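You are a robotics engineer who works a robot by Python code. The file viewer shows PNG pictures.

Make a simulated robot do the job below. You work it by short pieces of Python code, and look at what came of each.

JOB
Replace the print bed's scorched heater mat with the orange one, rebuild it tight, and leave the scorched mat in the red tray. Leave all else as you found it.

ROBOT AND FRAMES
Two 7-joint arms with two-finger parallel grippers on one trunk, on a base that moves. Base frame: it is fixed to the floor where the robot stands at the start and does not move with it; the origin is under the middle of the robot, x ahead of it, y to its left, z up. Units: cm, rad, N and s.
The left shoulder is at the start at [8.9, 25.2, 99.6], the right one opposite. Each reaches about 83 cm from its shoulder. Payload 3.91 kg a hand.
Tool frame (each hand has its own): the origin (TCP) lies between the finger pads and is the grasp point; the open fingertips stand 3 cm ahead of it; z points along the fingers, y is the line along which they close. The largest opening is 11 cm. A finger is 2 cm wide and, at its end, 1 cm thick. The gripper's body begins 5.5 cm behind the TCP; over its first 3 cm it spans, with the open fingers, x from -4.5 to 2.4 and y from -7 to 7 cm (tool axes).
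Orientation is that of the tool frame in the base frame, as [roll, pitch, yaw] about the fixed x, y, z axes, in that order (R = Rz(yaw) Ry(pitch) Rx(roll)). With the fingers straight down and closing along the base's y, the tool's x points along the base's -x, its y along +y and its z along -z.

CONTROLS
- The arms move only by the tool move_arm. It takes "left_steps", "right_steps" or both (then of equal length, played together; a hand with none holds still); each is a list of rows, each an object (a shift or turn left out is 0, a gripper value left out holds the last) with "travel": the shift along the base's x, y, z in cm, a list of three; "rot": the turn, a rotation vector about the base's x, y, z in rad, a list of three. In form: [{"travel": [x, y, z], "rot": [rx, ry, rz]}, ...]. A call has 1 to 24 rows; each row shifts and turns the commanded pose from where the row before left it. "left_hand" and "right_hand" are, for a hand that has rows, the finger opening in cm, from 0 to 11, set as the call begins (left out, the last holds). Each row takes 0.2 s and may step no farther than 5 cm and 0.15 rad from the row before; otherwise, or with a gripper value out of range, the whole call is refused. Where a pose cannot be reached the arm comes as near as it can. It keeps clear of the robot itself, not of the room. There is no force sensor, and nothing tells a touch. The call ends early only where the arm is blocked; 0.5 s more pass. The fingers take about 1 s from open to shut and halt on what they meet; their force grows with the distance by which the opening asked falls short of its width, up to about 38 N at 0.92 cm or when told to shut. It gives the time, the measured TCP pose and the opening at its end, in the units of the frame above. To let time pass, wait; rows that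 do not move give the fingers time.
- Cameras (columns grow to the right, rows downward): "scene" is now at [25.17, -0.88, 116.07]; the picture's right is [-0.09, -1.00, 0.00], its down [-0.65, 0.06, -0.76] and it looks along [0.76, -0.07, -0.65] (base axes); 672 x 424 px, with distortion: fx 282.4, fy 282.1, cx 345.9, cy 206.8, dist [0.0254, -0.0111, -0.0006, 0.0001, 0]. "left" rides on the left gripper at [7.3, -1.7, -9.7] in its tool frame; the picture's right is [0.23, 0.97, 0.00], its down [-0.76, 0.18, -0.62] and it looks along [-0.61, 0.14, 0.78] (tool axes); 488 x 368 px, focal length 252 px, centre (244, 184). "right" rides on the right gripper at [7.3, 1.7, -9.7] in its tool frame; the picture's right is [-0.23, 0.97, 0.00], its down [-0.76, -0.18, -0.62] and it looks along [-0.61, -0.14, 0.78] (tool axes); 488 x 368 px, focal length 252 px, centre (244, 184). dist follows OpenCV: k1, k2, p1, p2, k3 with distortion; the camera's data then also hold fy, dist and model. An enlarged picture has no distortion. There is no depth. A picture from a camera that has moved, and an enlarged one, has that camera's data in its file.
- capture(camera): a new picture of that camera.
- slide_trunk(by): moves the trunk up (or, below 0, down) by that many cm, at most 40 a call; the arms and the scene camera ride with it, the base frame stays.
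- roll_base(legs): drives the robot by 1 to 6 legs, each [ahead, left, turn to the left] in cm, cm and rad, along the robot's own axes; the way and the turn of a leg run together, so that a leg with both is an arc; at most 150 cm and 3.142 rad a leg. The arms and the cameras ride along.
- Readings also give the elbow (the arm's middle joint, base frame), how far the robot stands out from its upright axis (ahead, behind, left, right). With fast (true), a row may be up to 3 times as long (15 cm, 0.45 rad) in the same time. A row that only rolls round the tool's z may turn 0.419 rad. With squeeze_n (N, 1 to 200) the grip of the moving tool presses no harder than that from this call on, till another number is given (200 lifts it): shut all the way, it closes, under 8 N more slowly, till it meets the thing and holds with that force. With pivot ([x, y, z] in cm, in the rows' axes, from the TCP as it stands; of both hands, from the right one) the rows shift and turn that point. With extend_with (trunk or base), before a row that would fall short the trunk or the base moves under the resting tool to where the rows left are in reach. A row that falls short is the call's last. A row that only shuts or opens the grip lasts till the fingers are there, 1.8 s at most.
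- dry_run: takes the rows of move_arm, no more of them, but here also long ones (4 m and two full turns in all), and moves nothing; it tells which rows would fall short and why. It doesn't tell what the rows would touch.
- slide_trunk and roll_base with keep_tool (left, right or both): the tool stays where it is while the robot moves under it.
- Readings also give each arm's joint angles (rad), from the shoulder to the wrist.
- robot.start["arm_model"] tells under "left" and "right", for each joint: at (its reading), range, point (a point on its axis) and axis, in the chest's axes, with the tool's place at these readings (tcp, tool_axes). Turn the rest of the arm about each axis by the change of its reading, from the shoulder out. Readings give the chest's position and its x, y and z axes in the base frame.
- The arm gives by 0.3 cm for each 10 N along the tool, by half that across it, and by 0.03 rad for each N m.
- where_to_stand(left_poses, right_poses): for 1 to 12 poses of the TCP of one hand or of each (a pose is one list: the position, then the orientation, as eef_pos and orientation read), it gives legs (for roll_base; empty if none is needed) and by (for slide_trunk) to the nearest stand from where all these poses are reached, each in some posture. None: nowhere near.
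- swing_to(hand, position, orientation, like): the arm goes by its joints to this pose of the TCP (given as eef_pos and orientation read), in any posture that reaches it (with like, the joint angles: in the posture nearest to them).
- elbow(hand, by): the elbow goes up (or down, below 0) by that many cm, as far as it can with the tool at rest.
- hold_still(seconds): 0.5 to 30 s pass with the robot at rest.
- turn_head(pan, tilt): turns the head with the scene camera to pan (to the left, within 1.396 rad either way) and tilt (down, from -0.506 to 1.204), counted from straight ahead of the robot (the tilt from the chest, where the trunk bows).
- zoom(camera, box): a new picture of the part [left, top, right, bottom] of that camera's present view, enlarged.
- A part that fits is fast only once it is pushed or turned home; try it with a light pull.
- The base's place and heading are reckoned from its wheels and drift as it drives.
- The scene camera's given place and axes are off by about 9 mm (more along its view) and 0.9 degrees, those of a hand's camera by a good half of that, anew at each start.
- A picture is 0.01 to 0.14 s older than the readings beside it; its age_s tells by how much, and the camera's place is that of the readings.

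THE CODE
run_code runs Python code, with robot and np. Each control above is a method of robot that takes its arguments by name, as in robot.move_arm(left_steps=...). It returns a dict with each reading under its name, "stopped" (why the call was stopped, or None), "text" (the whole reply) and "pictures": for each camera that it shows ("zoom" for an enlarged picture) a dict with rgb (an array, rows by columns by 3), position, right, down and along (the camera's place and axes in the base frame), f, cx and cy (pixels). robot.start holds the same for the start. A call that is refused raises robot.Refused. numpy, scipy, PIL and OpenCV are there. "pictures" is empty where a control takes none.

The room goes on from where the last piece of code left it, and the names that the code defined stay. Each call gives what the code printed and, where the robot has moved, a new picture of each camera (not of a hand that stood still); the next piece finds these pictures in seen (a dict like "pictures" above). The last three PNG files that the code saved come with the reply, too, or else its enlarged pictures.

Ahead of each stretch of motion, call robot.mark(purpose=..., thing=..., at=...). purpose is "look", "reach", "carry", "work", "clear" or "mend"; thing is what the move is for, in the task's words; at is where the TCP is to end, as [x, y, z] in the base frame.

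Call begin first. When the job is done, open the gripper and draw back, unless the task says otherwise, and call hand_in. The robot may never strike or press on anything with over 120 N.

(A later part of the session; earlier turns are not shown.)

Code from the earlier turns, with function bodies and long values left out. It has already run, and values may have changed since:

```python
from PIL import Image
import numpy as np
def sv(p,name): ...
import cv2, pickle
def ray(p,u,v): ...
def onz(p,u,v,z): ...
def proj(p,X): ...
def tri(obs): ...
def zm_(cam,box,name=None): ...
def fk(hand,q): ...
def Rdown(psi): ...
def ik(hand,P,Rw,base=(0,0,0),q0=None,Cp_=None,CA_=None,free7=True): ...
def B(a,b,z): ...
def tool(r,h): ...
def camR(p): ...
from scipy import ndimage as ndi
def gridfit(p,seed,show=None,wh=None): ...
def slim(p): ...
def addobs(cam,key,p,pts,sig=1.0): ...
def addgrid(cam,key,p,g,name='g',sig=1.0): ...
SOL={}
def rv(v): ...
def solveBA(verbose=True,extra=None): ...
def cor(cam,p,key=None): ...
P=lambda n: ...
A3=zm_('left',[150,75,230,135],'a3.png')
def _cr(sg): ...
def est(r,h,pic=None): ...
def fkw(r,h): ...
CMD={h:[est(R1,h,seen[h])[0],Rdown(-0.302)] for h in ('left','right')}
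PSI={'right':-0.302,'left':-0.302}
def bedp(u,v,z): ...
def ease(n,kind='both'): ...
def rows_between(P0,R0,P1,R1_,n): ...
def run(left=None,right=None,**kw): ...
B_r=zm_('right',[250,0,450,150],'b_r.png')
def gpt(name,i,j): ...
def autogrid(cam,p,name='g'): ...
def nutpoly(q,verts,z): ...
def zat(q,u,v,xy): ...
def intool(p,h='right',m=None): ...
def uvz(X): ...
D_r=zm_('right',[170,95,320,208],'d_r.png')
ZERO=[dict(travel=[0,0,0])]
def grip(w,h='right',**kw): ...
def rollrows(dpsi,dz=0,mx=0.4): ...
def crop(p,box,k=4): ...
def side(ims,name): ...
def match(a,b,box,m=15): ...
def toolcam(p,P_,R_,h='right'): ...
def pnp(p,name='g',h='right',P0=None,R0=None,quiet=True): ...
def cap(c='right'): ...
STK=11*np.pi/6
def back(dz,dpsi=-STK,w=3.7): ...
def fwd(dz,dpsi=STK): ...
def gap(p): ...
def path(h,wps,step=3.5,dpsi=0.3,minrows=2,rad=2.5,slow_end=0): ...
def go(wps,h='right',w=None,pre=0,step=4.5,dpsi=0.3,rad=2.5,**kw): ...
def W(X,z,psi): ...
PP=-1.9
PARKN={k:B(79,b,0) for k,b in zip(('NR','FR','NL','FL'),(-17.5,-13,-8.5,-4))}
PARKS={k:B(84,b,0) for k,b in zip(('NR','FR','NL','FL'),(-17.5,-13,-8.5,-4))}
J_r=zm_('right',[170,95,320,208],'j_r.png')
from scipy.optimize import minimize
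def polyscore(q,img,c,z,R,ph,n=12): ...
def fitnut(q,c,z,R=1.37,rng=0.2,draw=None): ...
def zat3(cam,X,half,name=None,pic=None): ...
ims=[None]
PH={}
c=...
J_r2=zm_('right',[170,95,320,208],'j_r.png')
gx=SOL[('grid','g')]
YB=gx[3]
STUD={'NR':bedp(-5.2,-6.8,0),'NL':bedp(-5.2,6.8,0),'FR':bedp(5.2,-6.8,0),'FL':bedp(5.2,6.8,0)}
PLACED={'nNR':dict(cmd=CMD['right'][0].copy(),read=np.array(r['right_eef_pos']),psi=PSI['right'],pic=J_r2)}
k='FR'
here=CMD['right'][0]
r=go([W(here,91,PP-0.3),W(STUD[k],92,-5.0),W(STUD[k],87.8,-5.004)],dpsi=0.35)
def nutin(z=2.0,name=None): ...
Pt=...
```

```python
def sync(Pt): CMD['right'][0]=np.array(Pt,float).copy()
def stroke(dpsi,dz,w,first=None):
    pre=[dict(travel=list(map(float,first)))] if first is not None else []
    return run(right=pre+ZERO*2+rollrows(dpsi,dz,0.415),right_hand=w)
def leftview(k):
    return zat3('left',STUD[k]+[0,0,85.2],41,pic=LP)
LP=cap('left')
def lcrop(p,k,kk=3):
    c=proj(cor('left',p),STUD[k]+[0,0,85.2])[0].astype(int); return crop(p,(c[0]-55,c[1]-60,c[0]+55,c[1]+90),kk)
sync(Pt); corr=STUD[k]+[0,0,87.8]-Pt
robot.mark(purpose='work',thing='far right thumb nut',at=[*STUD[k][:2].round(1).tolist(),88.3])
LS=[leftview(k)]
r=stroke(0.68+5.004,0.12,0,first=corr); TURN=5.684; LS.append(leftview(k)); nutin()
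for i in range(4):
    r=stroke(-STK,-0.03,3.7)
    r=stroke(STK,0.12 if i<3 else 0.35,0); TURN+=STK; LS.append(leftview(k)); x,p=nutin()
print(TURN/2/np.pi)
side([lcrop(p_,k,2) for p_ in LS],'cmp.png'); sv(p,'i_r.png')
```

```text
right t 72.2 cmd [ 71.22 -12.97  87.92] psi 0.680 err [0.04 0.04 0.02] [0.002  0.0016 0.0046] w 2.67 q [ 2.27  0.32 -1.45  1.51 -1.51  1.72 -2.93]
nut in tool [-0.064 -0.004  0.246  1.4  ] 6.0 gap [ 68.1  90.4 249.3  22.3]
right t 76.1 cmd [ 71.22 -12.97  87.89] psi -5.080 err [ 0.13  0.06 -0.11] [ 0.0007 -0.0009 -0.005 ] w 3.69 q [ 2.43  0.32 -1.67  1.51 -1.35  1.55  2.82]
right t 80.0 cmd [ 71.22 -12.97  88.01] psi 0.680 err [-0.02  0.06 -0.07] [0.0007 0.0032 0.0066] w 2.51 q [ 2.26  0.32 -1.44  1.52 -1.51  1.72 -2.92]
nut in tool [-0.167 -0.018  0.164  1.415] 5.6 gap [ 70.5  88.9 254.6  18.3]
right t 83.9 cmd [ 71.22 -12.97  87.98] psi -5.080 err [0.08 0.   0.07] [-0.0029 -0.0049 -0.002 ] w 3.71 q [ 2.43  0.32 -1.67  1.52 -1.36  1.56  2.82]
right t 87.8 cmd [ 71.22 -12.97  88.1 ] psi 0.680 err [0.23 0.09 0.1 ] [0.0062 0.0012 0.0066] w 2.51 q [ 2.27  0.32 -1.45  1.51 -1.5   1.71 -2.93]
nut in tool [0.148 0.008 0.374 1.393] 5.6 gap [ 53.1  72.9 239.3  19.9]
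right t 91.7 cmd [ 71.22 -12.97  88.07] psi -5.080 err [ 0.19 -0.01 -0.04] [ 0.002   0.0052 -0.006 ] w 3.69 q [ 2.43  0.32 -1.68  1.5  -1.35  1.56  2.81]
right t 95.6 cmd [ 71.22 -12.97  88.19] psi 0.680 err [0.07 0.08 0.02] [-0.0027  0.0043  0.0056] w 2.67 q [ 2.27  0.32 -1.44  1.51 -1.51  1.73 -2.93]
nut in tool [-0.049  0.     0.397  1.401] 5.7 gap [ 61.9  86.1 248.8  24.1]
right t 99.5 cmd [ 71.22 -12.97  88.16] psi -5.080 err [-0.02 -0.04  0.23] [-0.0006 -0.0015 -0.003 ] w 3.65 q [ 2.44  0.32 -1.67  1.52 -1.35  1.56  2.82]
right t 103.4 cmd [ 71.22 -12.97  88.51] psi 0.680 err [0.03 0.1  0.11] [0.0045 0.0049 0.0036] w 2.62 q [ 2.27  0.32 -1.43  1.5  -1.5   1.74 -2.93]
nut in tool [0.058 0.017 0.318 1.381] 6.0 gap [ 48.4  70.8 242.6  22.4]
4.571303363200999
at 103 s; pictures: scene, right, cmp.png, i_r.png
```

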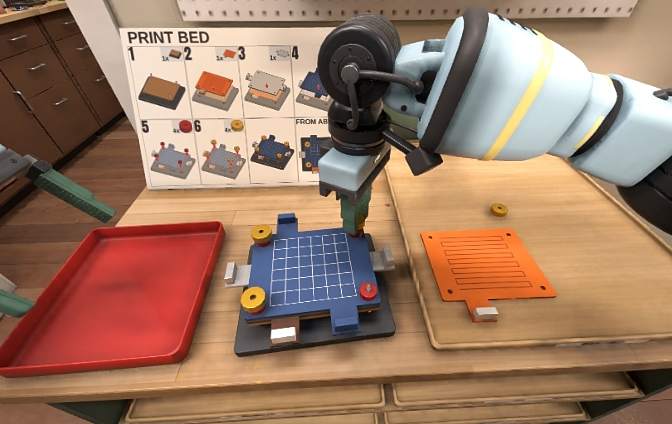

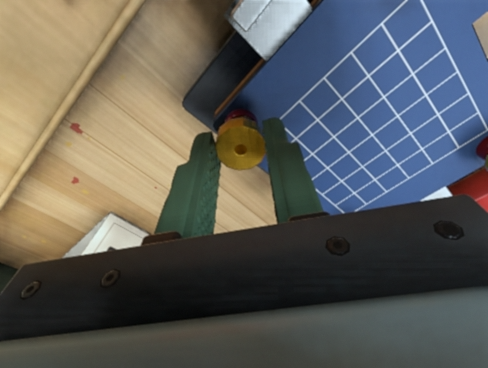

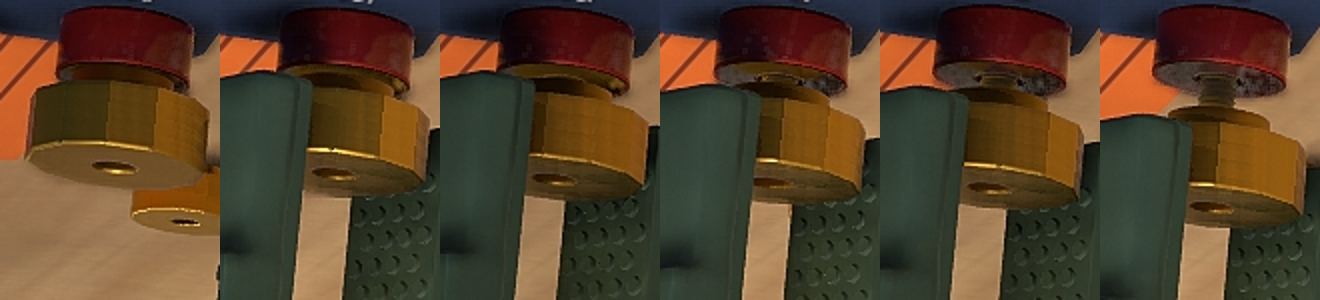

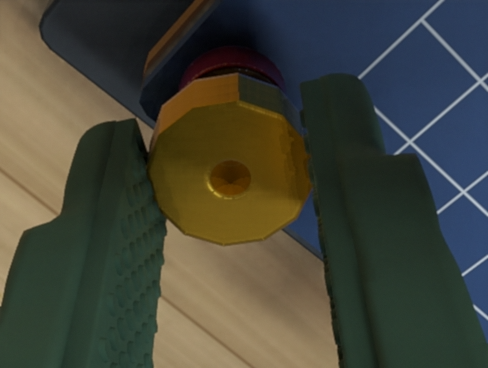

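```python
def park(name,k,spot,z,label):
    robot.mark(purpose='carry',thing=label,at=[*spot[:2].round(1).tolist(),z])
    r=go([W(STUD[k],92,PSI['right']+np.sign(PP-PSI['right'])*0.05),W(spot,88,PP),W(spot,z,PP)],rad=2.0)
    return r
r=park('nFR','FR',PARKN['FR'],82.3,'far right thumb nut')
x,p=nutin(2.15,'j_r.png')
```

```text
right t 106.6 cmd [ 70.76 -37.45  82.3 ] psi -1.900 err [0.14 0.05 0.01] [-0.0005 -0.0015  0.0014] w 2.62 q [ 2.2   0.73 -1.52  1.38 -1.58  1.62 -0.9 ]
numpy/_core/fromnumeric.py:3860: RuntimeWarning: Mean of empty slice.
  return _methods._mean(a, axis=axis, dtype=dtype,
numpy/_core/_methods.py:144: RuntimeWarning: invalid value encountered in scalar divide
  ret = ret.dtype.type(ret / rcount)
nut in tool [-0.013 -0.02   0.319  1.359] 8.8 gap [nan nan nan nan]
at 107 s; pictures: scene, right, j_r.png
```

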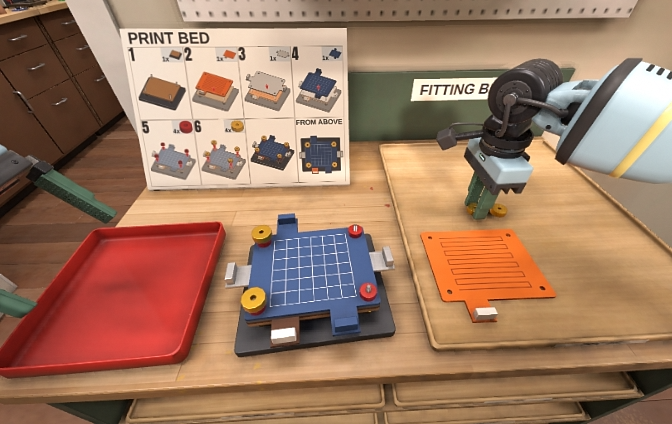

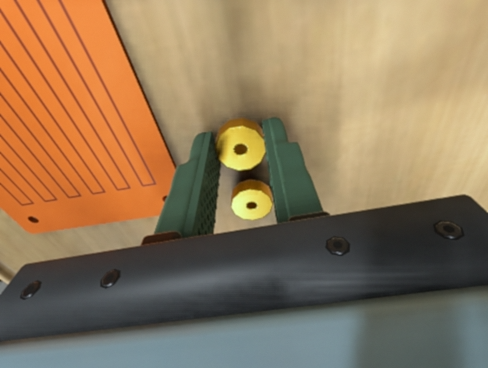

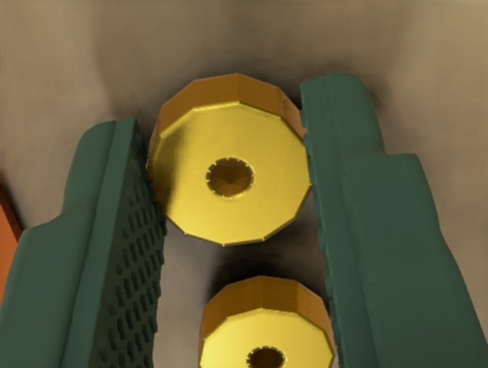

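```python
import warnings; warnings.filterwarnings('ignore')
def release(name,label,z,w=4.2):
    robot.mark(purpose='clear',thing=label,at=CMD['right'][0].round(1).tolist())
    r=grip(w); p=zm_('right',[170,95,320,208])
    PLACED[name]=dict(cmd=CMD['right'][0].copy(),read=np.array(r['right_eef_pos']),psi=PSI['right'],pic=p)
    if name[0]=='n': print('after release',fitnut(intool(p),(0,0),z)[0].round(3))
    return p
release('nFR','far right thumb nut',2.15)
k='NL'
robot.mark(purpose='reach',thing='near left thumb nut',at=[*STUD[k][:2].round(1).tolist(),87.8])
here=CMD['right'][0]
r=go([W(here,91,PP-0.3),W(STUD[k],92,-4.48),W(STUD[k],87.8,-4.48)],dpsi=0.35)
x,p=nutin(name='k_r.png')
pg=zm_('right',[100,0,400,226],'k_g.png')
try: Pt,Rt=pnp(pg)
except Exception as e: print(e)
print(r['text'].split('\n')[11:13])
```

```text
right t 107.2 cmd [ 70.76 -37.45  82.3 ] psi -1.900 err [0.2  0.07 0.24] [-0.0005 -0.0015  0.0014] w 4.21 q [ 2.2   0.73 -1.52  1.38 -1.58  1.62 -0.9 ]
after release [0.387 0.006 0.314 1.309]
right t 110.9 cmd [65.07  3.   87.8 ] psi -4.480 err [-0.03  0.03  0.24] [0.0031 0.0044 0.0004] w 4.21 q [ 2.44  0.02 -1.61  1.59 -1.32  1.53  2.6 ]
nut in tool [0.048 0.063 0.254 1.318] 11.3 gap [ 64.4 100.5 242.1  36.1]
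pnp n 13 rms 0.07 tool-cmd [ 0.064 -0.002  0.19 ] [-0.0025  0.0035 -0.0001] tool [65.135  3.002 87.99 ]
["right joints allow a turn about the tool's z of: [0.698, -5.585]", 'trunk travel left (down, up): [-25.5, 26.0]']
at 111 s; pictures: scene, right, k_r.png, k_g.png
```

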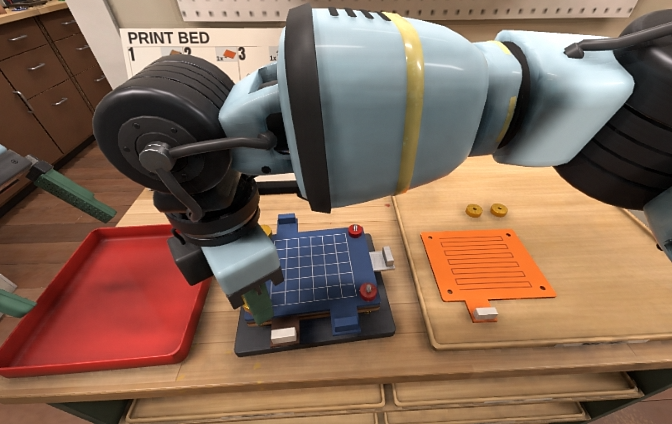

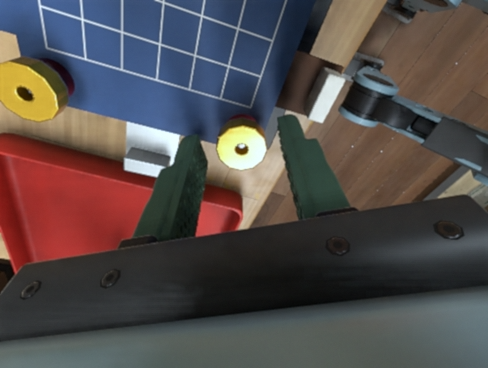

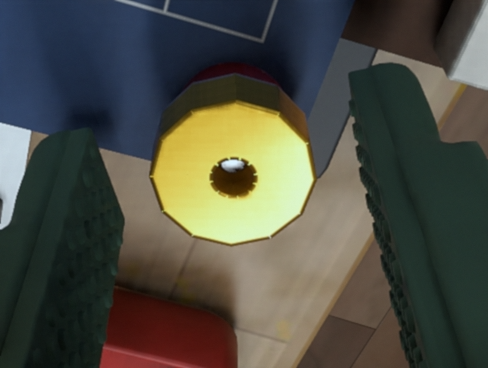

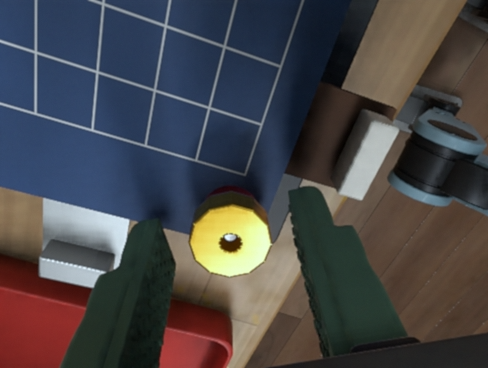

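```python
ims=[None]
for n,z in (('nNR',2.45),('nFR',2.4)):
    print(fitnut(intool(PLACED[n]['pic']),(0,0),z,draw=ims))
side(ims[1:],'cmp.png')
sync(Pt); corr=STUD[k]+[0,0,87.8]-Pt
robot.mark(purpose='work',thing='near left thumb nut',at=[*STUD[k][:2].round(1).tolist(),88.4])
LS=[leftview(k)]
r=stroke(0.98+4.48,0.12,0,first=corr); TURN=5.46; LS.append(leftview(k))
for i in range(4):
    r=stroke(-5.8,-0.03,3.7)
    r=stroke(5.8,0.12 if i<3 else 0.35,0); TURN+=5.8; LS.append(leftview(k))
x,p=nutin()
print(TURN/2/np.pi)
def lcrop(p,k,kk=2):
    c=proj(cor('left',p),STUD[k]+[0,0,85.2])[0].astype(int); return crop(p,(c[0]-65,c[1]-70,c[0]+65,c[1]+110),kk)
side([lcrop(p_,k,2) for p_ in LS],'cmp2.png'); sv(p,'i_r.png')
```

```text
(array([ 0.00576371, -0.02119906,  0.14322046,  1.35099829]), np.float64(9.946457631475152))
(array([ 0.25001156, -0.026785  ,  0.3136695 ,  1.33707181]), np.float64(9.274169867388217))
right t 114.6 cmd [65.07  3.   87.92] psi 0.980 err [-0.11 -0.    0.07] [-0.0013  0.0052  0.0016] w 2.51 q [ 2.24  0.01 -1.41  1.59 -1.51  1.73 -2.83]
right t 118.6 cmd [65.07  3.   87.89] psi -4.820 err [ 0.26  0.05 -0.2 ] [ 0.0011  0.0005 -0.0026] w 3.71 q [ 2.46  0.02 -1.64  1.59 -1.31  1.51  2.93]
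right t 122.5 cmd [65.07  3.   88.01] psi 0.980 err [-0.    0.13 -0.13] [-0.0035  0.0055  0.0036] w 2.66 q [ 2.25  0.   -1.41  1.59 -1.51  1.74 -2.83]
right t 126.3 cmd [65.07  3.   87.98] psi -4.820 err [ 0.15  0.06 -0.12] [-0.0006 -0.0056  0.0004] w 3.67 q [ 2.46  0.02 -1.63  1.6  -1.32  1.52  2.94]
right t 130.2 cmd [65.07  3.   88.1 ] psi 0.980 err [-0.07  0.11  0.01] [-0.0005  0.0047  0.0086] w 2.62 q [ 2.24  0.01 -1.4   1.59 -1.52  1.74 -2.84]
right t 134.1 cmd [65.07  3.   88.07] psi -4.820 err [ 0.06 -0.09  0.06] [ 0.0043  0.0021 -0.0026] w 3.65 q [ 2.46  0.02 -1.62  1.6  -1.31  1.52  2.94]
right t 138.0 cmd [65.07  3.   88.19] psi 0.980 err [ 0.12 -0.08 -0.07] [0.0014 0.0022 0.0026] w 2.48 q [ 2.26  0.01 -1.4   1.59 -1.51  1.74 -2.83]
right t 141.9 cmd [65.07  3.   88.16] psi -4.820 err [ 0.22 -0.    0.06] [-0.0001 -0.0006 -0.0016] w 3.72 q [ 2.47  0.02 -1.63  1.59 -1.3   1.52  2.93]
right t 145.7 cmd [65.07  3.   88.51] psi 0.980 err [0.03 0.04 0.05] [0.0014 0.0022 0.0046] w 2.67 q [ 2.24  0.   -1.39  1.59 -1.52  1.75 -2.84]
nut in tool [0.049 0.024 0.101 1.368] 6.7 gap [ 47.5  88.6 245.5  41.1]
4.561380669013721
at 146 s; pictures: scene, right, cmp.png, cmp2.png, i_r.png
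```

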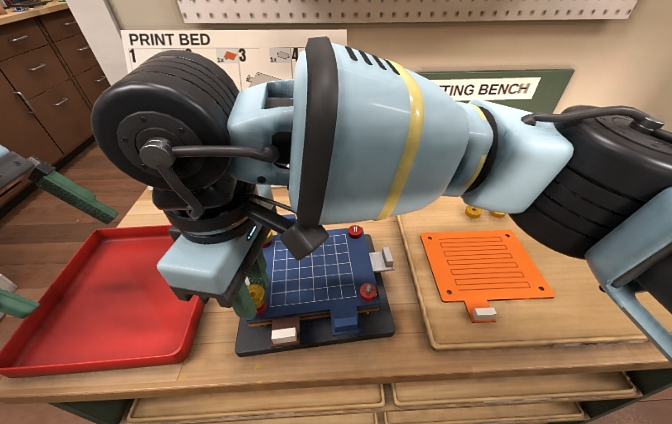

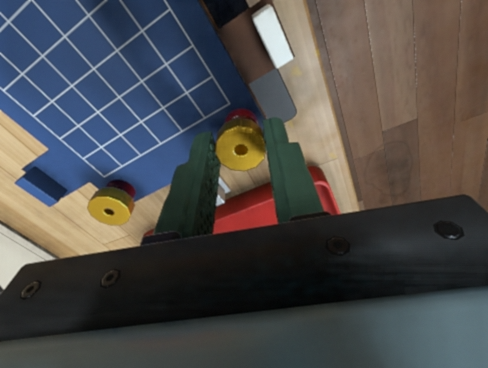

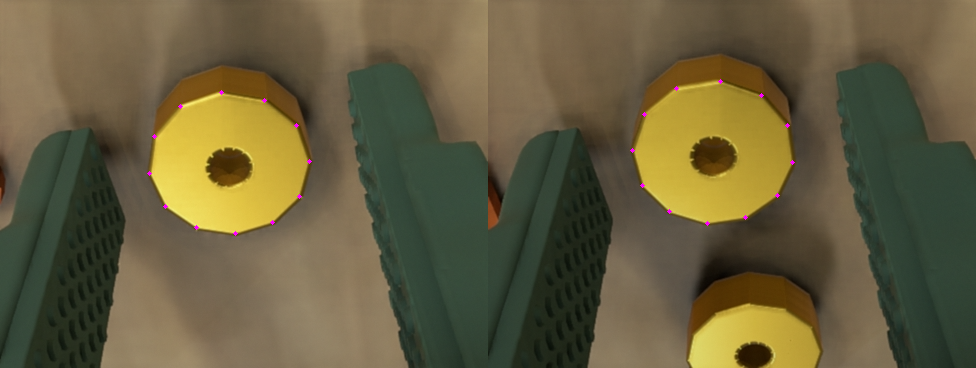

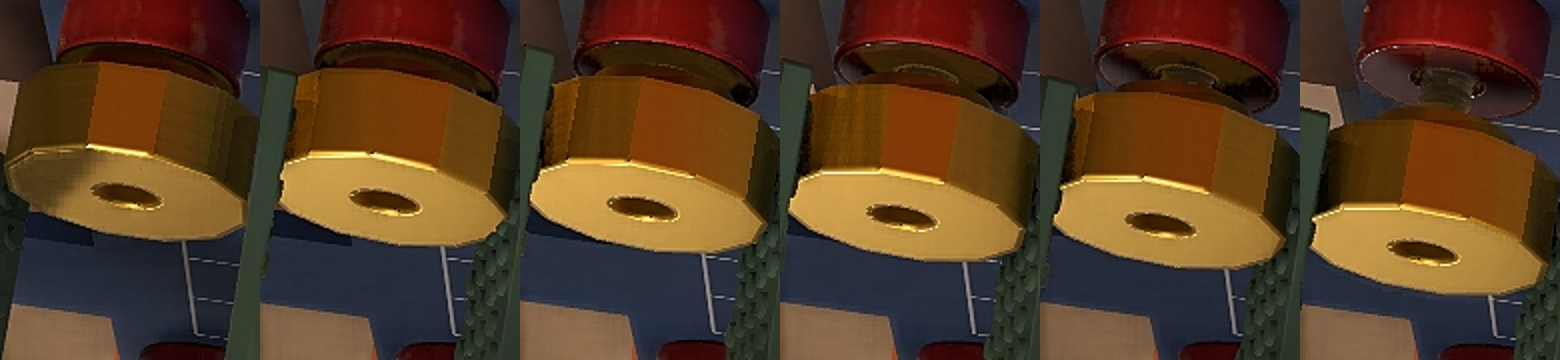

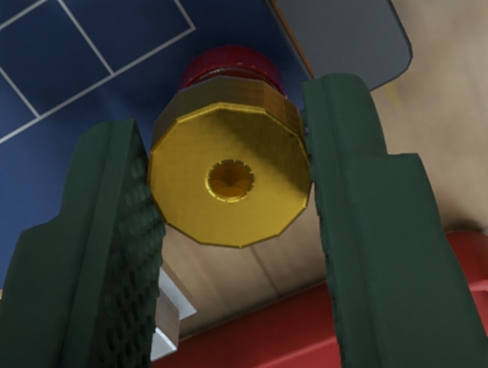

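```python
r=park('nNL','NL',PARKN['NL'],81.95,'near left thumb nut')
x,p=nutin(2.1)
p2=release('nNL','near left thumb nut',2.1)
side([Image.fromarray(p['rgb']),Image.fromarray(p2['rgb'])],'cmp.png')
k='FL'
robot.mark(purpose='reach',thing='far left thumb nut',at=[*STUD[k][:2].round(1).tolist(),87.8])
here=CMD['right'][0]
r=go([W(here,91,PP-0.3),W(STUD[k],92,-5.0),W(STUD[k],87.75,-5.004)],dpsi=0.35)
x,p=nutin(name='k_r.png')
pg=zm_('right',[188,0,488,226],'k_g.png')
try: Pt,Rt=pnp(pg)
except Exception as e: print(e)
print(r['text'].split('\n')[11:13])
```

```text
right t 149.1 cmd [ 72.19 -33.18  81.95] psi -1.900 err [0.14 0.13 0.06] [-0.0026  0.0015  0.0034] w 2.67 q [ 2.24  0.65 -1.6   1.39 -1.54  1.58 -0.81]
nut in tool [-0.031 -0.036  0.098  1.371] 8.6 gap [nan nan nan nan]
right t 149.7 cmd [ 72.19 -33.18  81.95] psi -1.900 err [ 0.07  0.14 -0.06] [-0.0036  0.0018  0.0034] w 4.18 q [ 2.24  0.65 -1.6   1.39 -1.54  1.58 -0.81]
after release [-0.088 -0.034  0.099  1.377]
right t 153.1 cmd [75.05  0.08 87.75] psi -5.004 err [ 0.11 -0.15 -0.23] [0.0004 0.0047 0.0044] w 4.18 q [ 2.43 -0.07 -1.7   1.15 -1.29  1.54  2.76]
nut in tool [0.186 0.114 0.268 1.311] 4.7 gap [ 85.8 113.4 266.7  27.5]
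pnp n 18 rms 0.07 tool-cmd [ 0.003 -0.204 -0.235] [-0.0007  0.0053  0.0045] tool [75.053 -0.128 87.515]
["right joints allow a turn about the tool's z of: [0.175, -5.76]", 'trunk travel left (down, up): [-25.5, 26.0]']
at 153 s; pictures: scene, right, cmp.png, k_r.png, k_g.png
```

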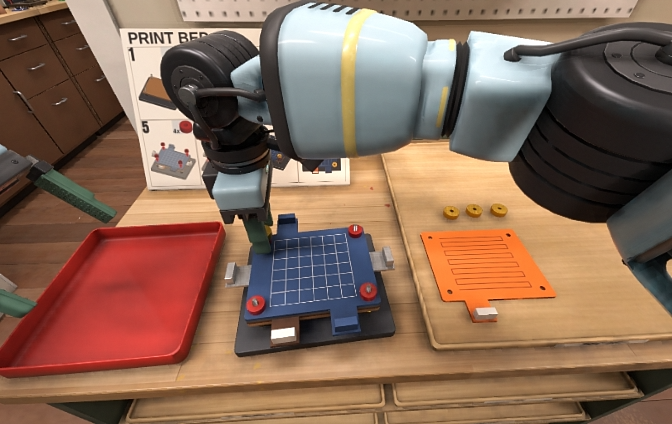

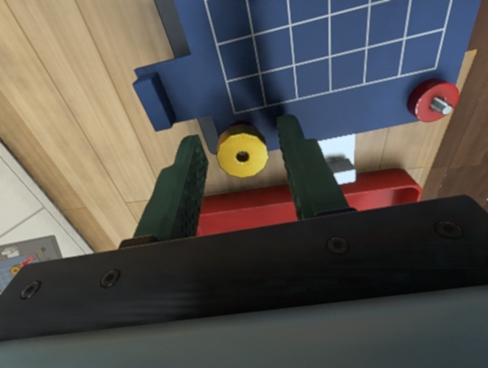

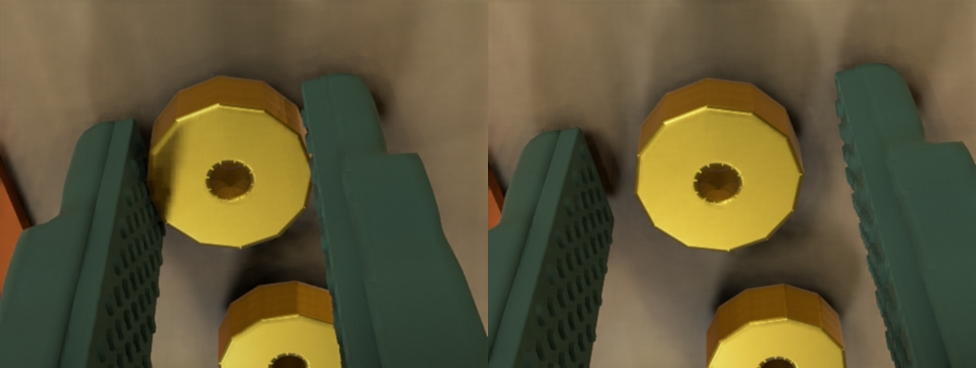

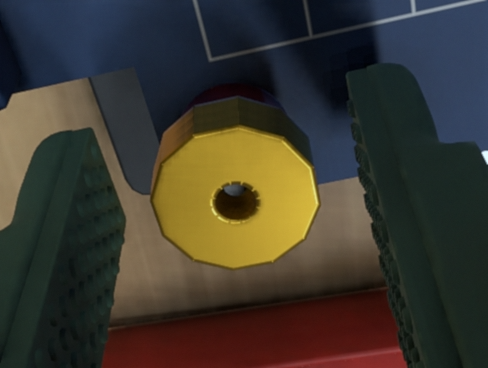

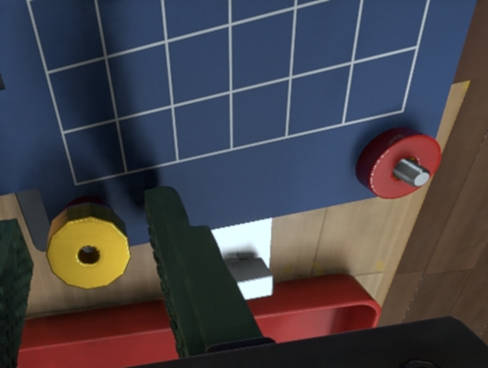

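```python
sync(Pt); corr=STUD[k]+[0,0,87.8]-Pt
robot.mark(purpose='work',thing='far left thumb nut',at=[*STUD[k][:2].round(1).tolist(),88.4])
LS=[leftview(k)]
r=stroke(0.66+5.004,0.12,0,first=corr); TURN=5.664; LS.append(leftview(k))
for i in range(4):
    r=stroke(-STK,-0.03,3.7)
    r=stroke(STK,0.12 if i<3 else 0.35,0); TURN+=STK; LS.append(leftview(k))
x,p=nutin()
print(TURN/2/np.pi)
side([lcrop(p_,k,2) for p_ in LS],'cmp2.png'); sv(p,'i_r.png')
```

```text
right t 157.1 cmd [75.05  0.08 87.92] psi 0.660 err [-0.04  0.13 -0.05] [-0.0012  0.0041  0.0096] w 2.68 q [ 2.29 -0.08 -1.48  1.14 -1.52  1.69 -2.89]
right t 161.0 cmd [75.05  0.08 87.89] psi -5.100 err [0.05 0.2  0.32] [ 0.0005 -0.0041  0.001 ] w 3.71 q [ 2.37 -0.08 -1.61  1.14 -1.39  1.59  2.87]
right t 164.9 cmd [75.05  0.08 88.01] psi 0.660 err [0.03 0.12 0.29] [0.0005 0.0004 0.0066] w 2.49 q [ 2.27 -0.08 -1.47  1.13 -1.54  1.7  -2.89]
right t 168.8 cmd [75.05  0.08 87.98] psi -5.100 err [0.15 0.12 0.38] [-0.0004 -0.0037  0.001 ] w 3.71 q [ 2.39 -0.08 -1.63  1.13 -1.36  1.58  2.86]
right t 172.6 cmd [75.05  0.08 88.1 ] psi 0.660 err [0.2 0.2 0.1] [ 0.0001 -0.0012  0.0036] w 2.64 q [ 2.28 -0.08 -1.46  1.13 -1.53  1.7  -2.88]
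right t 176.5 cmd [75.05  0.08 88.07] psi -5.100 err [0.12 0.17 0.39] [ 0.0018 -0.0035 -0.001 ] w 3.65 q [ 2.38 -0.08 -1.61  1.13 -1.38  1.6   2.87]
right t 180.4 cmd [75.05  0.08 88.19] psi 0.660 err [0.13 0.19 0.39] [-0.0023  0.002   0.0046] w 2.68 q [ 2.28 -0.09 -1.46  1.12 -1.54  1.71 -2.89]
right t 184.3 cmd [75.05  0.08 88.16] psi -5.100 err [0.18 0.18 0.43] [ 0.0003 -0.0019 -0.002 ] w 3.67 q [ 2.37 -0.08 -1.61  1.13 -1.39  1.6   2.87]
right t 188.2 cmd [75.05  0.08 88.51] psi 0.660 err [0.17 0.27 0.32] [-0.0017  0.0012  0.0066] w 2.51 q [ 2.28 -0.09 -1.45  1.12 -1.54  1.71 -2.89]
nut in tool [0.331 0.042 0.165 1.359] 6.0 gap [ 44.7  58.4 228.5  13.7]
4.568120264339162
at 188 s; pictures: scene, right, cmp2.png, i_r.png
```

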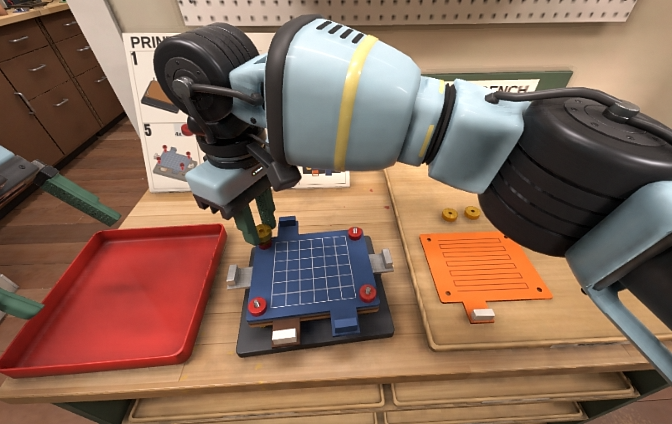

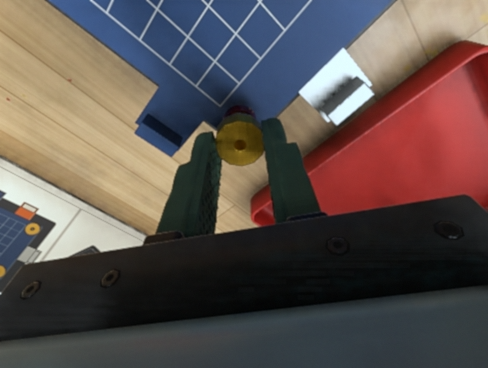

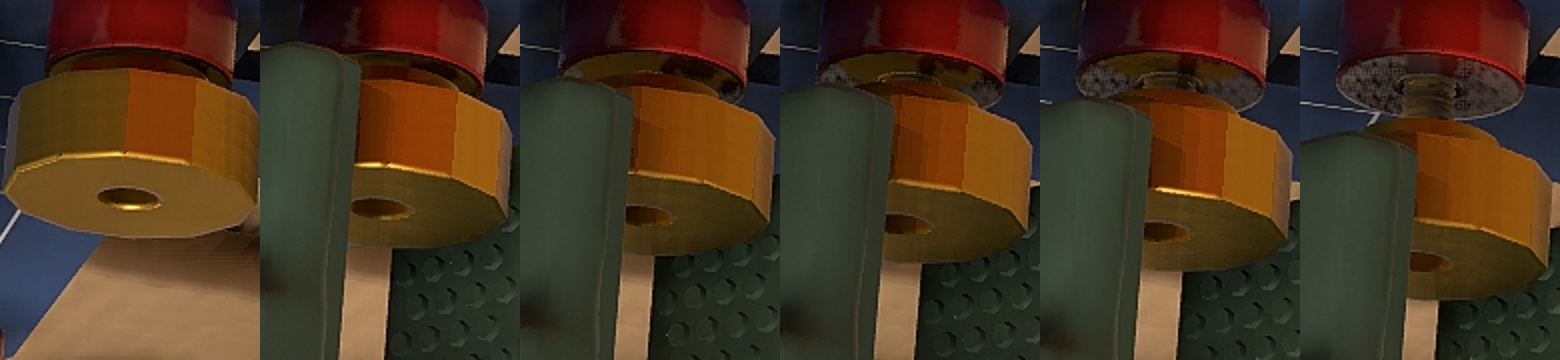

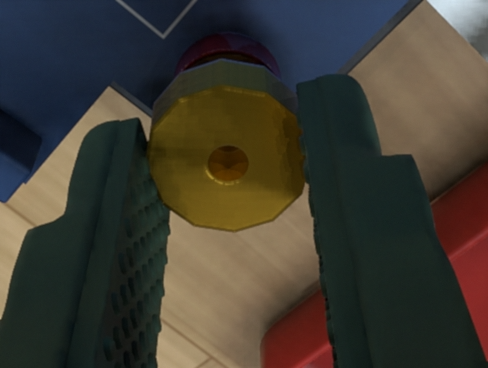

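```python
CMD['right'][0]+=np.array([0,0.2,0.235])
r=park('nFL','FL',PARKN['FL'],82.25,'far left thumb nut')
x,p=nutin(2.35)
p2=release('nFL','far left thumb nut',2.35,w=3.8)
side([Image.fromarray(p['rgb']),Image.fromarray(p2['rgb'])],'cmp.png')
K_s=zm_('scene',[220,205,405,360],'k_s.png')
K_l=zm_('left',[185,130,315,215],'k_l.png')
```

```text
right t 191.4 cmd [ 73.62 -28.91  82.25] psi -1.900 err [-0.02 -0.09  0.03] [-0.0034 -0.0005  0.0014] w 2.51 q [ 2.21  0.56 -1.56  1.36 -1.57  1.6  -0.74]
nut in tool [ 0.154 -0.027  0.143  1.363] 8.0 gap [nan nan nan nan]
right t 191.9 cmd [ 73.62 -28.91  82.25] psi -1.900 err [-0.1  -0.18 -0.06] [-0.0052  0.0001  0.0014] w 3.82 q [ 2.21  0.56 -1.56  1.37 -1.57  1.6  -0.74]
after release [ 0.087 -0.036  0.153  1.373]
at 192 s; pictures: scene, right, cmp.png, k_s.png, k_l.png
```

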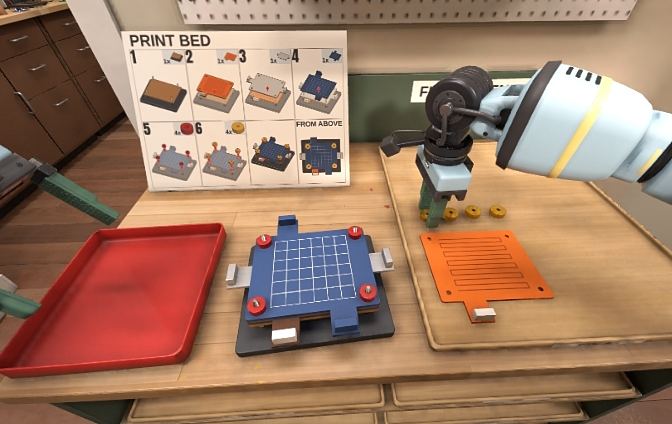

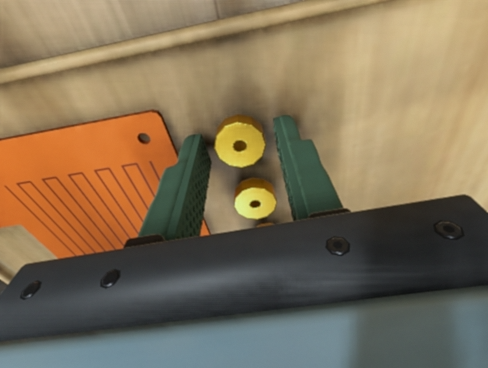

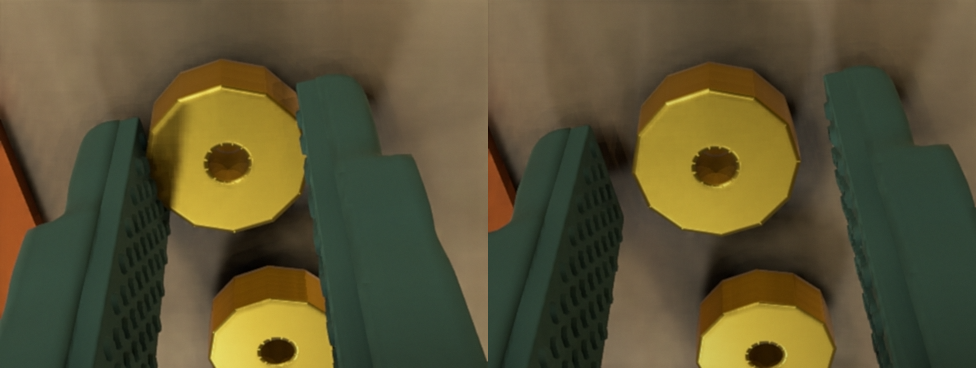

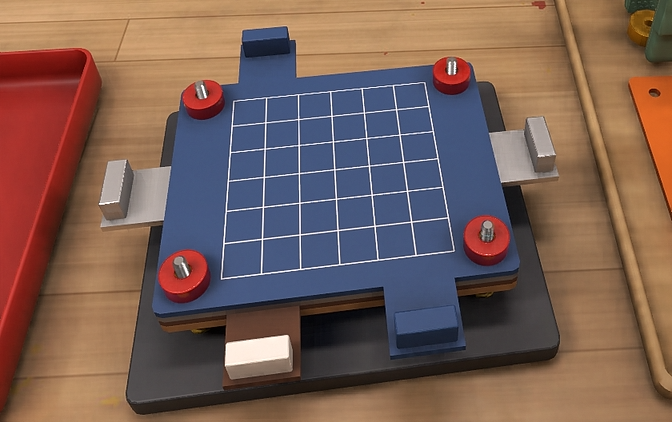

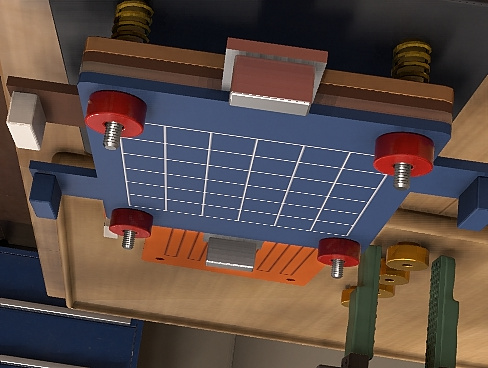

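```python
RP=cap('right')
def autopnp(name='g',save=None):
    q=toolcam(RP,*CMD['right']); X=np.array([gpt(name,i,j) for i in range(7) for j in range(7)])
    ok=((X-q['position'])@q['along'])>3; uv=proj(q,X[ok]); m=(uv[:,0]>0)&(uv[:,0]<488)&(uv[:,1]>0)&(uv[:,1]<250-0.1*uv[:,0]); uv=uv[m]
    x0,y0=np.maximum(uv.min(0)-15,0); x1,y1=np.minimum(uv.max(0)+15,[488,368])
    return pnp(zm_('right',[x0,y0,x1,y1],save),name)
def fitcirc(q,c,z,R,rng=0.3,draw=None,freeR=True):
    img=ndi.gaussian_filter(q['rgb'].astype(float),(1,1,0)); best=[]
    for dx in np.arange(-rng,rng+.01,0.04):
        for dy in np.arange(-rng,rng+.01,0.04): best.append((polyscore(q,img,(c[0]+dx,c[1]+dy),z,R,0,24),c[0]+dx,c[1]+dy))
    best.sort(reverse=True); sols=[]
    for b in best[:3]:
        x0=np.r_[b[1:],R]
        s=minimize(lambda x:-polyscore(q,img,x[:2],z,x[2] if freeR else R,0,24),x0,method='Nelder-Mead',options=dict(initial_simplex=x0+np.vstack([np.zeros(3),np.diag([.03,.03,.02])]),xatol=1e-3,fatol=1e-3)); sols.append((s.fun,s.x))
    f,x=min(sols,key=lambda s:s[0])
    if not freeR: x[2]=R
    if draw is not None:
        im=q['rgb'].copy(); a=np.arange(24)*np.pi/12
        for u,v in proj(q,np.c_[x[0]+x[2]*np.cos(a),x[1]+x[2]*np.sin(a),np.full(24,z)]): cv2.circle(im,(int(round(u)),int(round(v))),1,(0,255,0),-1)
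        draw.append(Image.fromarray(im))
    return x,-f
NAME=dict(NR='near right',FR='far right',NL='near left',FL='far left')
def reach_sp(k):
    robot.mark(purpose='reach',thing=NAME[k]+' red spacer',at=[*STUD[k][:2].round(1).tolist(),86.8])
    here=CMD['right'][0]
    r=go([W(here,90.5,PP),W(STUD[k],90.5,PP),W(STUD[k],86.85,PP)],w=3.6)
    Pt,Rt=autopnp(save='k_g.png'); return Pt
k='FR'; Pt=reach_sp(k)
p=zm_('right',[170,95,320,208]); ims=[]; print(fitcirc(intool(p),(0,0),Pt[2]-84.4,1.02,draw=ims)); side(ims,'k_r.png')
sv(leftview(k),'k_l.png')
```

```text
right t 194.4 cmd [ 71.22 -12.97  86.85] psi -1.900 err [0.16 0.08 0.15] [ 0.0014 -0.0022  0.0014] w 3.64 q [ 2.28  0.32 -1.52  1.51 -1.49  1.66 -0.35]
pnp n 26 rms 0.20 tool-cmd [ 0.167 -0.022  0.165] [ 0.0021 -0.004   0.0018] tool [ 71.388 -12.996  87.015]
(array([-0.08750866, -0.17394912,  1.04627825]), np.float64(6.035644043547123))
at 194 s; pictures: scene, right, k_g.png, k_r.png, k_l.png
```

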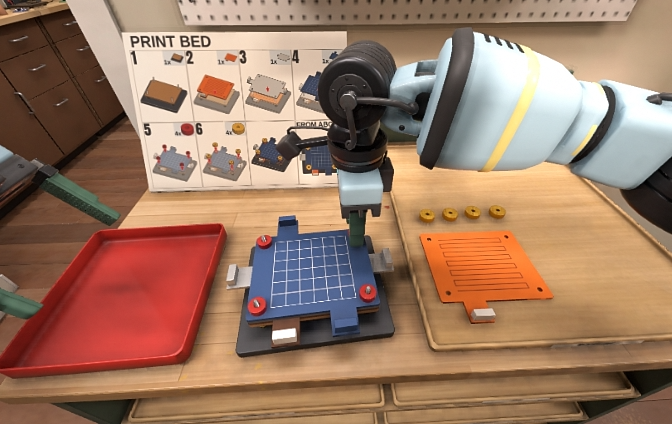

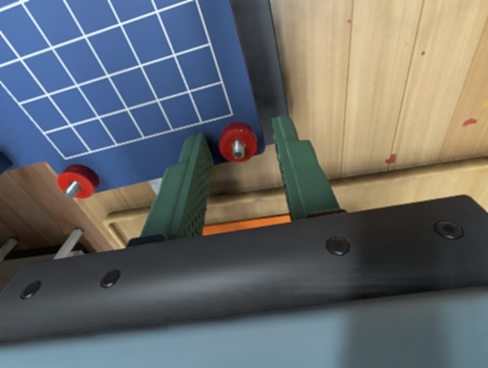

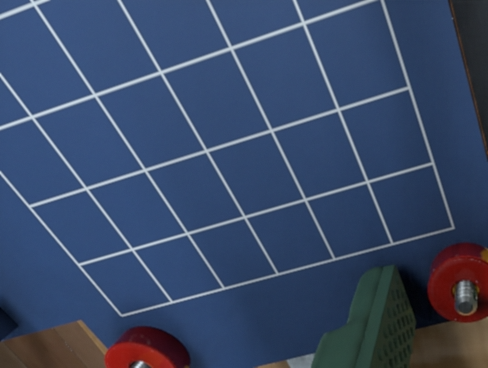

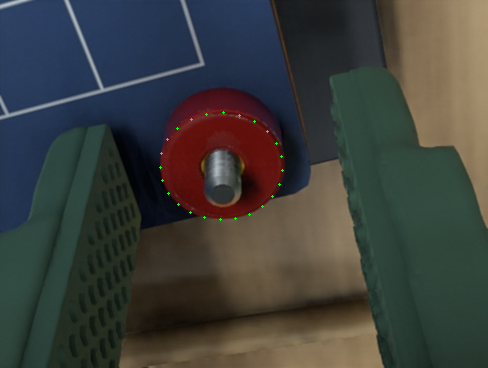

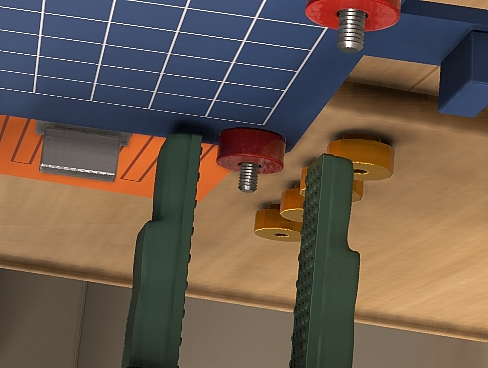

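```python
def rel(d,h='right',n=1,dpsi=0,**kw):
    d=np.array(d,float); return run(**{h:[dict(travel=(d/n).tolist(),rot=[0,0,dpsi/n]) for i in range(n)]},**kw)
def grip_sp(k,Pt):
    corr=STUD[k]+[0,0,86.75]-Pt
    if np.linalg.norm(corr)>0.08: r=rel(corr*0.9)
    r=grip(0,squeeze_n=25)
    Pt,Rt=autopnp()
    p=zm_('right',[170,95,320,208]); ims=[]; x,f=fitcirc(intool(p),(0,0),Pt[2]-84.4,1.03,draw=ims); print('in hand',x.round(3),Pt[2]-84.4); side(ims,'k_r.png')
    return Pt
Pt=grip_sp(k,Pt)
sv(leftview(k),'k_l.png')
```

```text
right t 195.1 cmd [ 71.07 -12.95  86.61] psi -1.900 err [0.2  0.09 0.13] [ 0.0014 -0.0022  0.0014] w 3.64 q [ 2.27  0.33 -1.52  1.52 -1.5   1.65 -0.34]
right t 196.2 cmd [ 71.07 -12.95  86.61] psi -1.900 err [0.2  0.08 0.11] [-0.0005 -0.0015  0.0014] w 2.0 q [ 2.27  0.33 -1.52  1.52 -1.5   1.65 -0.34]
pnp n 26 rms 0.21 tool-cmd [ 0.107 -0.029  0.077] [ 0.0017 -0.0045  0.0015] tool [ 71.178 -12.983  86.688]
in hand [-0.028 -0.035  1.04 ] 2.288195420881536
at 196 s; pictures: scene, right, k_r.png, k_l.png
```

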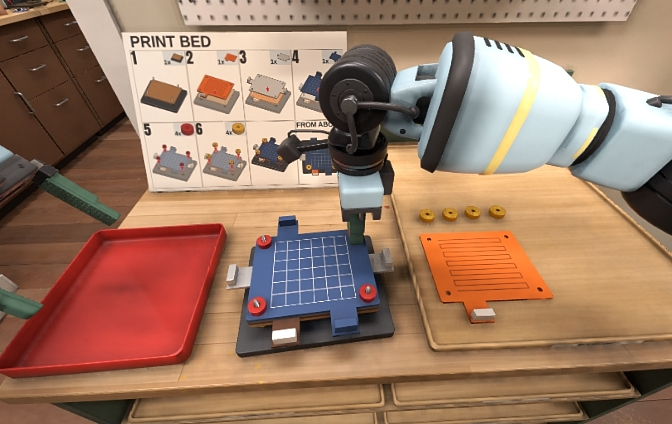

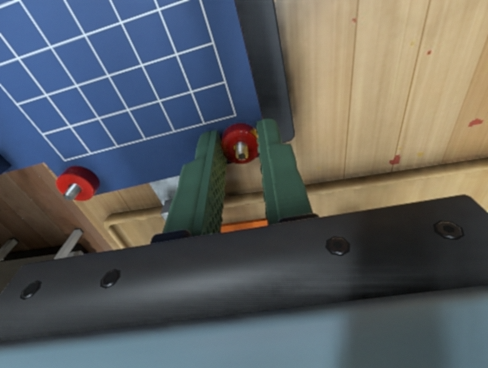

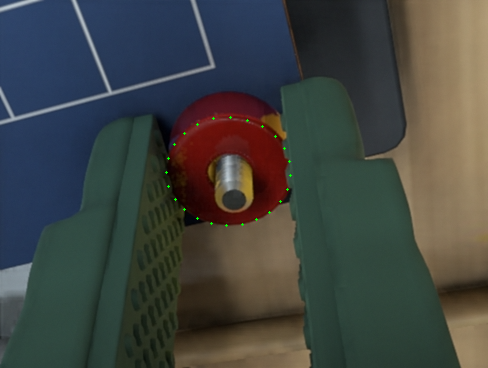

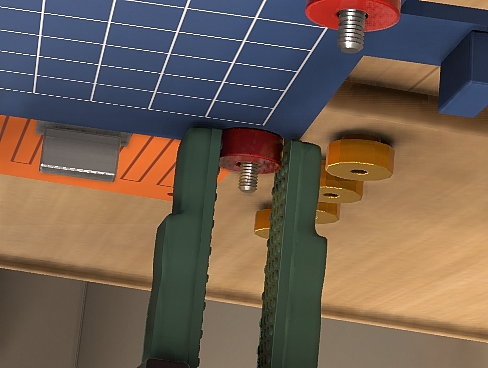

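```python
ZF=78.57
def park_sp(k,Pt):
    z=ZF+(Pt[2]-83.557)+0.05; spot=PARKS[k]
    robot.mark(purpose='carry',thing=NAME[k]+' red spacer',at=[*spot[:2].round(1).tolist(),round(z,1)])
    here=CMD['right'][0]
    r=go([W(here,91,PP),W(spot,88,PP),W(spot,z,PP)],rad=1.8)
    p=zm_('right',[170,95,320,208]); ims=[]; zz=Pt[2]-84.4
    x,f=fitcirc(intool(p),(0,0),zz,1.03,draw=ims); print('in hand',x.round(3))
    p2=release('s'+k,NAME[k]+' red spacer',zz,w=3.6); x,f=fitcirc(intool(p2),(0,0),zz,1.03,draw=ims); print('released',x.round(3)); PLACED['s'+k]['zz']=zz
    return ims
side(park_sp(k,Pt),'cmp.png')
k='NR'; Pt=reach_sp(k); Pt=grip_sp(k,Pt)
```

```text
right t 199.1 cmd [ 75.5  -39.04  81.75] psi -1.900 err [-0.03  0.13  0.1 ] [-0.0005 -0.0015  0.0014] w 2.0 q [ 2.21  0.59 -1.55  1.08 -1.58  1.6  -1.06]
in hand [ 0.009 -0.041  1.017]
right t 199.6 cmd [ 75.5  -39.04  81.75] psi -1.900 err [-0.04  0.13  0.1 ] [-0.0012 -0.0034  0.0014] w 3.61 q [ 2.21  0.59 -1.55  1.08 -1.58  1.6  -1.06]
released [0.092 0.043 1.015]
right t 202.8 cmd [ 61.24 -10.05  86.85] psi -1.900 err [ 0.01 -0.    0.15] [-0.0012 -0.0034  0.0014] w 3.61 q [ 2.29  0.43 -1.49  1.94 -1.45  1.65 -0.02]
pnp n 17 rms 0.09 tool-cmd [ 0.005 -0.097  0.202] [ 0.0036 -0.0041  0.0011] tool [ 61.246 -10.143  87.052]
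right t 203.2 cmd [61.24 -9.96 86.58] psi -1.900 err [0.25 0.07 0.16] [-0.0005 -0.0015  0.0014] w 3.61 q [ 2.29  0.42 -1.5   1.94 -1.45  1.64 -0.02]
right t 204.3 cmd [61.24 -9.96 86.58] psi -1.900 err [0.25 0.07 0.15] [-0.0005 -0.0015  0.0014] w 2.02 q [ 2.29  0.42 -1.5   1.94 -1.45  1.64 -0.02]
pnp n 18 rms 0.09 tool-cmd [ 0.038 -0.063  0.129] [ 0.0035 -0.0028  0.0013] tool [ 61.275 -10.021  86.707]
in hand [-0.054 -0.029  1.018] 2.3067126603544352
at 204 s; pictures: scene, right, cmp.png, k_g.png, k_r.png
```

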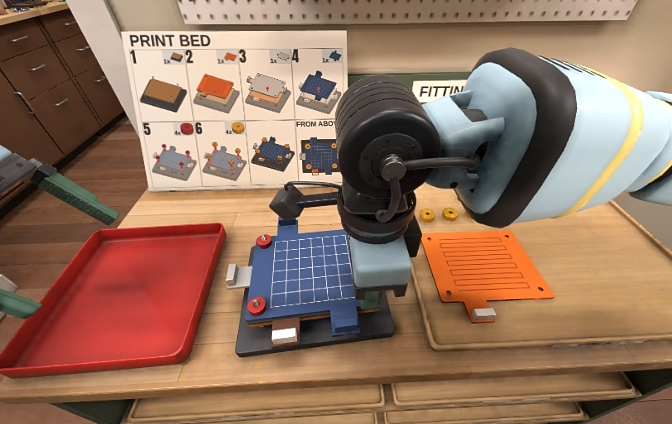

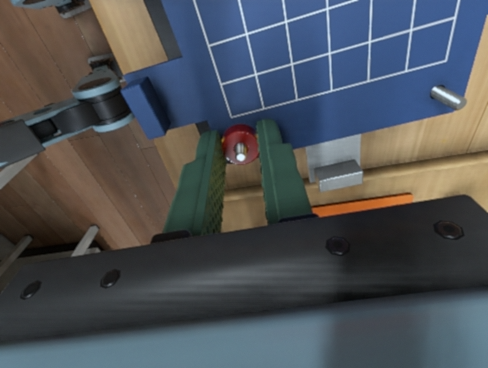

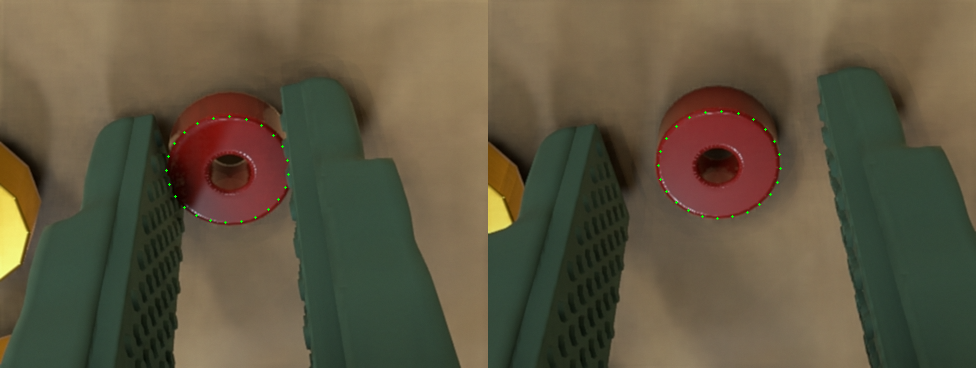

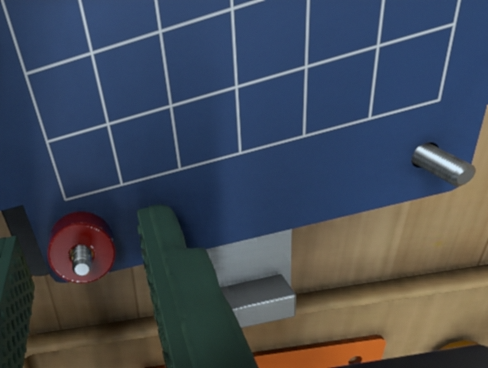

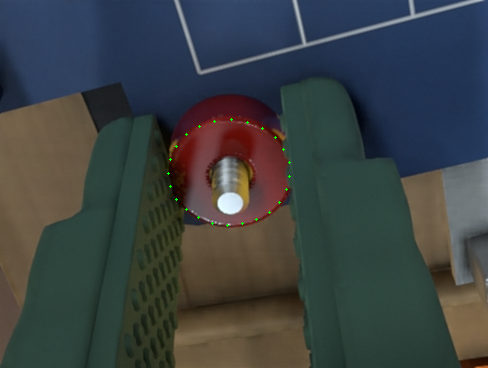

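```python
ZF=78.47
def reach_sp(k):
    robot.mark(purpose='reach',thing=NAME[k]+' red spacer',at=[*STUD[k][:2].round(1).tolist(),86.8])
    here=CMD['right'][0]
    r=go([W(here,90.5,PP),W(STUD[k],90.5,PP),W(STUD[k],86.7,PP)],w=3.6)
    Pt,Rt=autopnp(save='k_g.png'); return Pt
def grip_sp(k,Pt):
    corr=STUD[k]+[0,0,86.75]-Pt
    if np.linalg.norm(corr)>0.15: r=rel(corr*0.85)
    r=grip(0,squeeze_n=25)
    Pt,Rt=autopnp()
    p=zm_('right',[170,95,320,208]); ims=[]; x,f=fitcirc(intool(p),(0,0),Pt[2]-84.4,1.03,draw=ims); print('in hand',x.round(3),Pt[2]-84.4); side(ims,'k_r.png')
    return Pt
ims=park_sp(k,Pt)
k='NL'; Pt=reach_sp(k); assert np.linalg.norm(Pt-CMD['right'][0])<0.5; Pt=grip_sp(k,Pt)
side(ims,'cmp.png')
```

```text
right t 207.6 cmd [ 74.07 -43.3   81.67] psi -1.900 err [0.33 0.14 0.08] [-0.0005 -0.0015  0.0014] w 2.02 q [ 2.17  0.63 -1.5   1.02 -1.61  1.61 -1.16]
in hand [-0.049 -0.035  1.014]
right t 208.1 cmd [ 74.07 -43.3   81.67] psi -1.900 err [0.34 0.14 0.08] [-0.0005 -0.0015  0.0014] w 3.61 q [ 2.17  0.63 -1.5   1.02 -1.61  1.61 -1.16]
released [-0.04   0.028  1.024]
right t 211.9 cmd [65.07  3.   86.7 ] psi -1.900 err [0.28 0.03 0.13] [-0.0005 -0.0015  0.0014] w 3.61 q [ 2.29  0.02 -1.51  1.6  -1.47  1.63  0.04]
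pnp n 20 rms 0.06 tool-cmd [ 0.21  -0.189  0.173] [ 0.0009 -0.0035  0.0011] tool [65.281  2.815 86.873]
right t 212.3 cmd [64.89  3.17 86.6 ] psi -1.900 err [ 0.25 -0.09  0.16] [-0.0005 -0.0015  0.0014] w 3.61 q [ 2.29  0.02 -1.51  1.6  -1.47  1.63  0.04]
right t 213.4 cmd [64.89  3.17 86.6 ] psi -1.900 err [ 0.24 -0.08  0.16] [-0.0005 -0.0015  0.0014] w 1.97 q [ 2.29  0.02 -1.51  1.6  -1.47  1.63  0.04]
pnp n 20 rms 0.08 tool-cmd [ 0.237 -0.185  0.162] [ 0.0004 -0.0032  0.0014] tool [65.129  2.98  86.758]
in hand [ 0.008 -0.031  1.02 ] 2.357993730327138
at 213 s; pictures: scene, right, k_g.png, k_r.png, cmp.png
```

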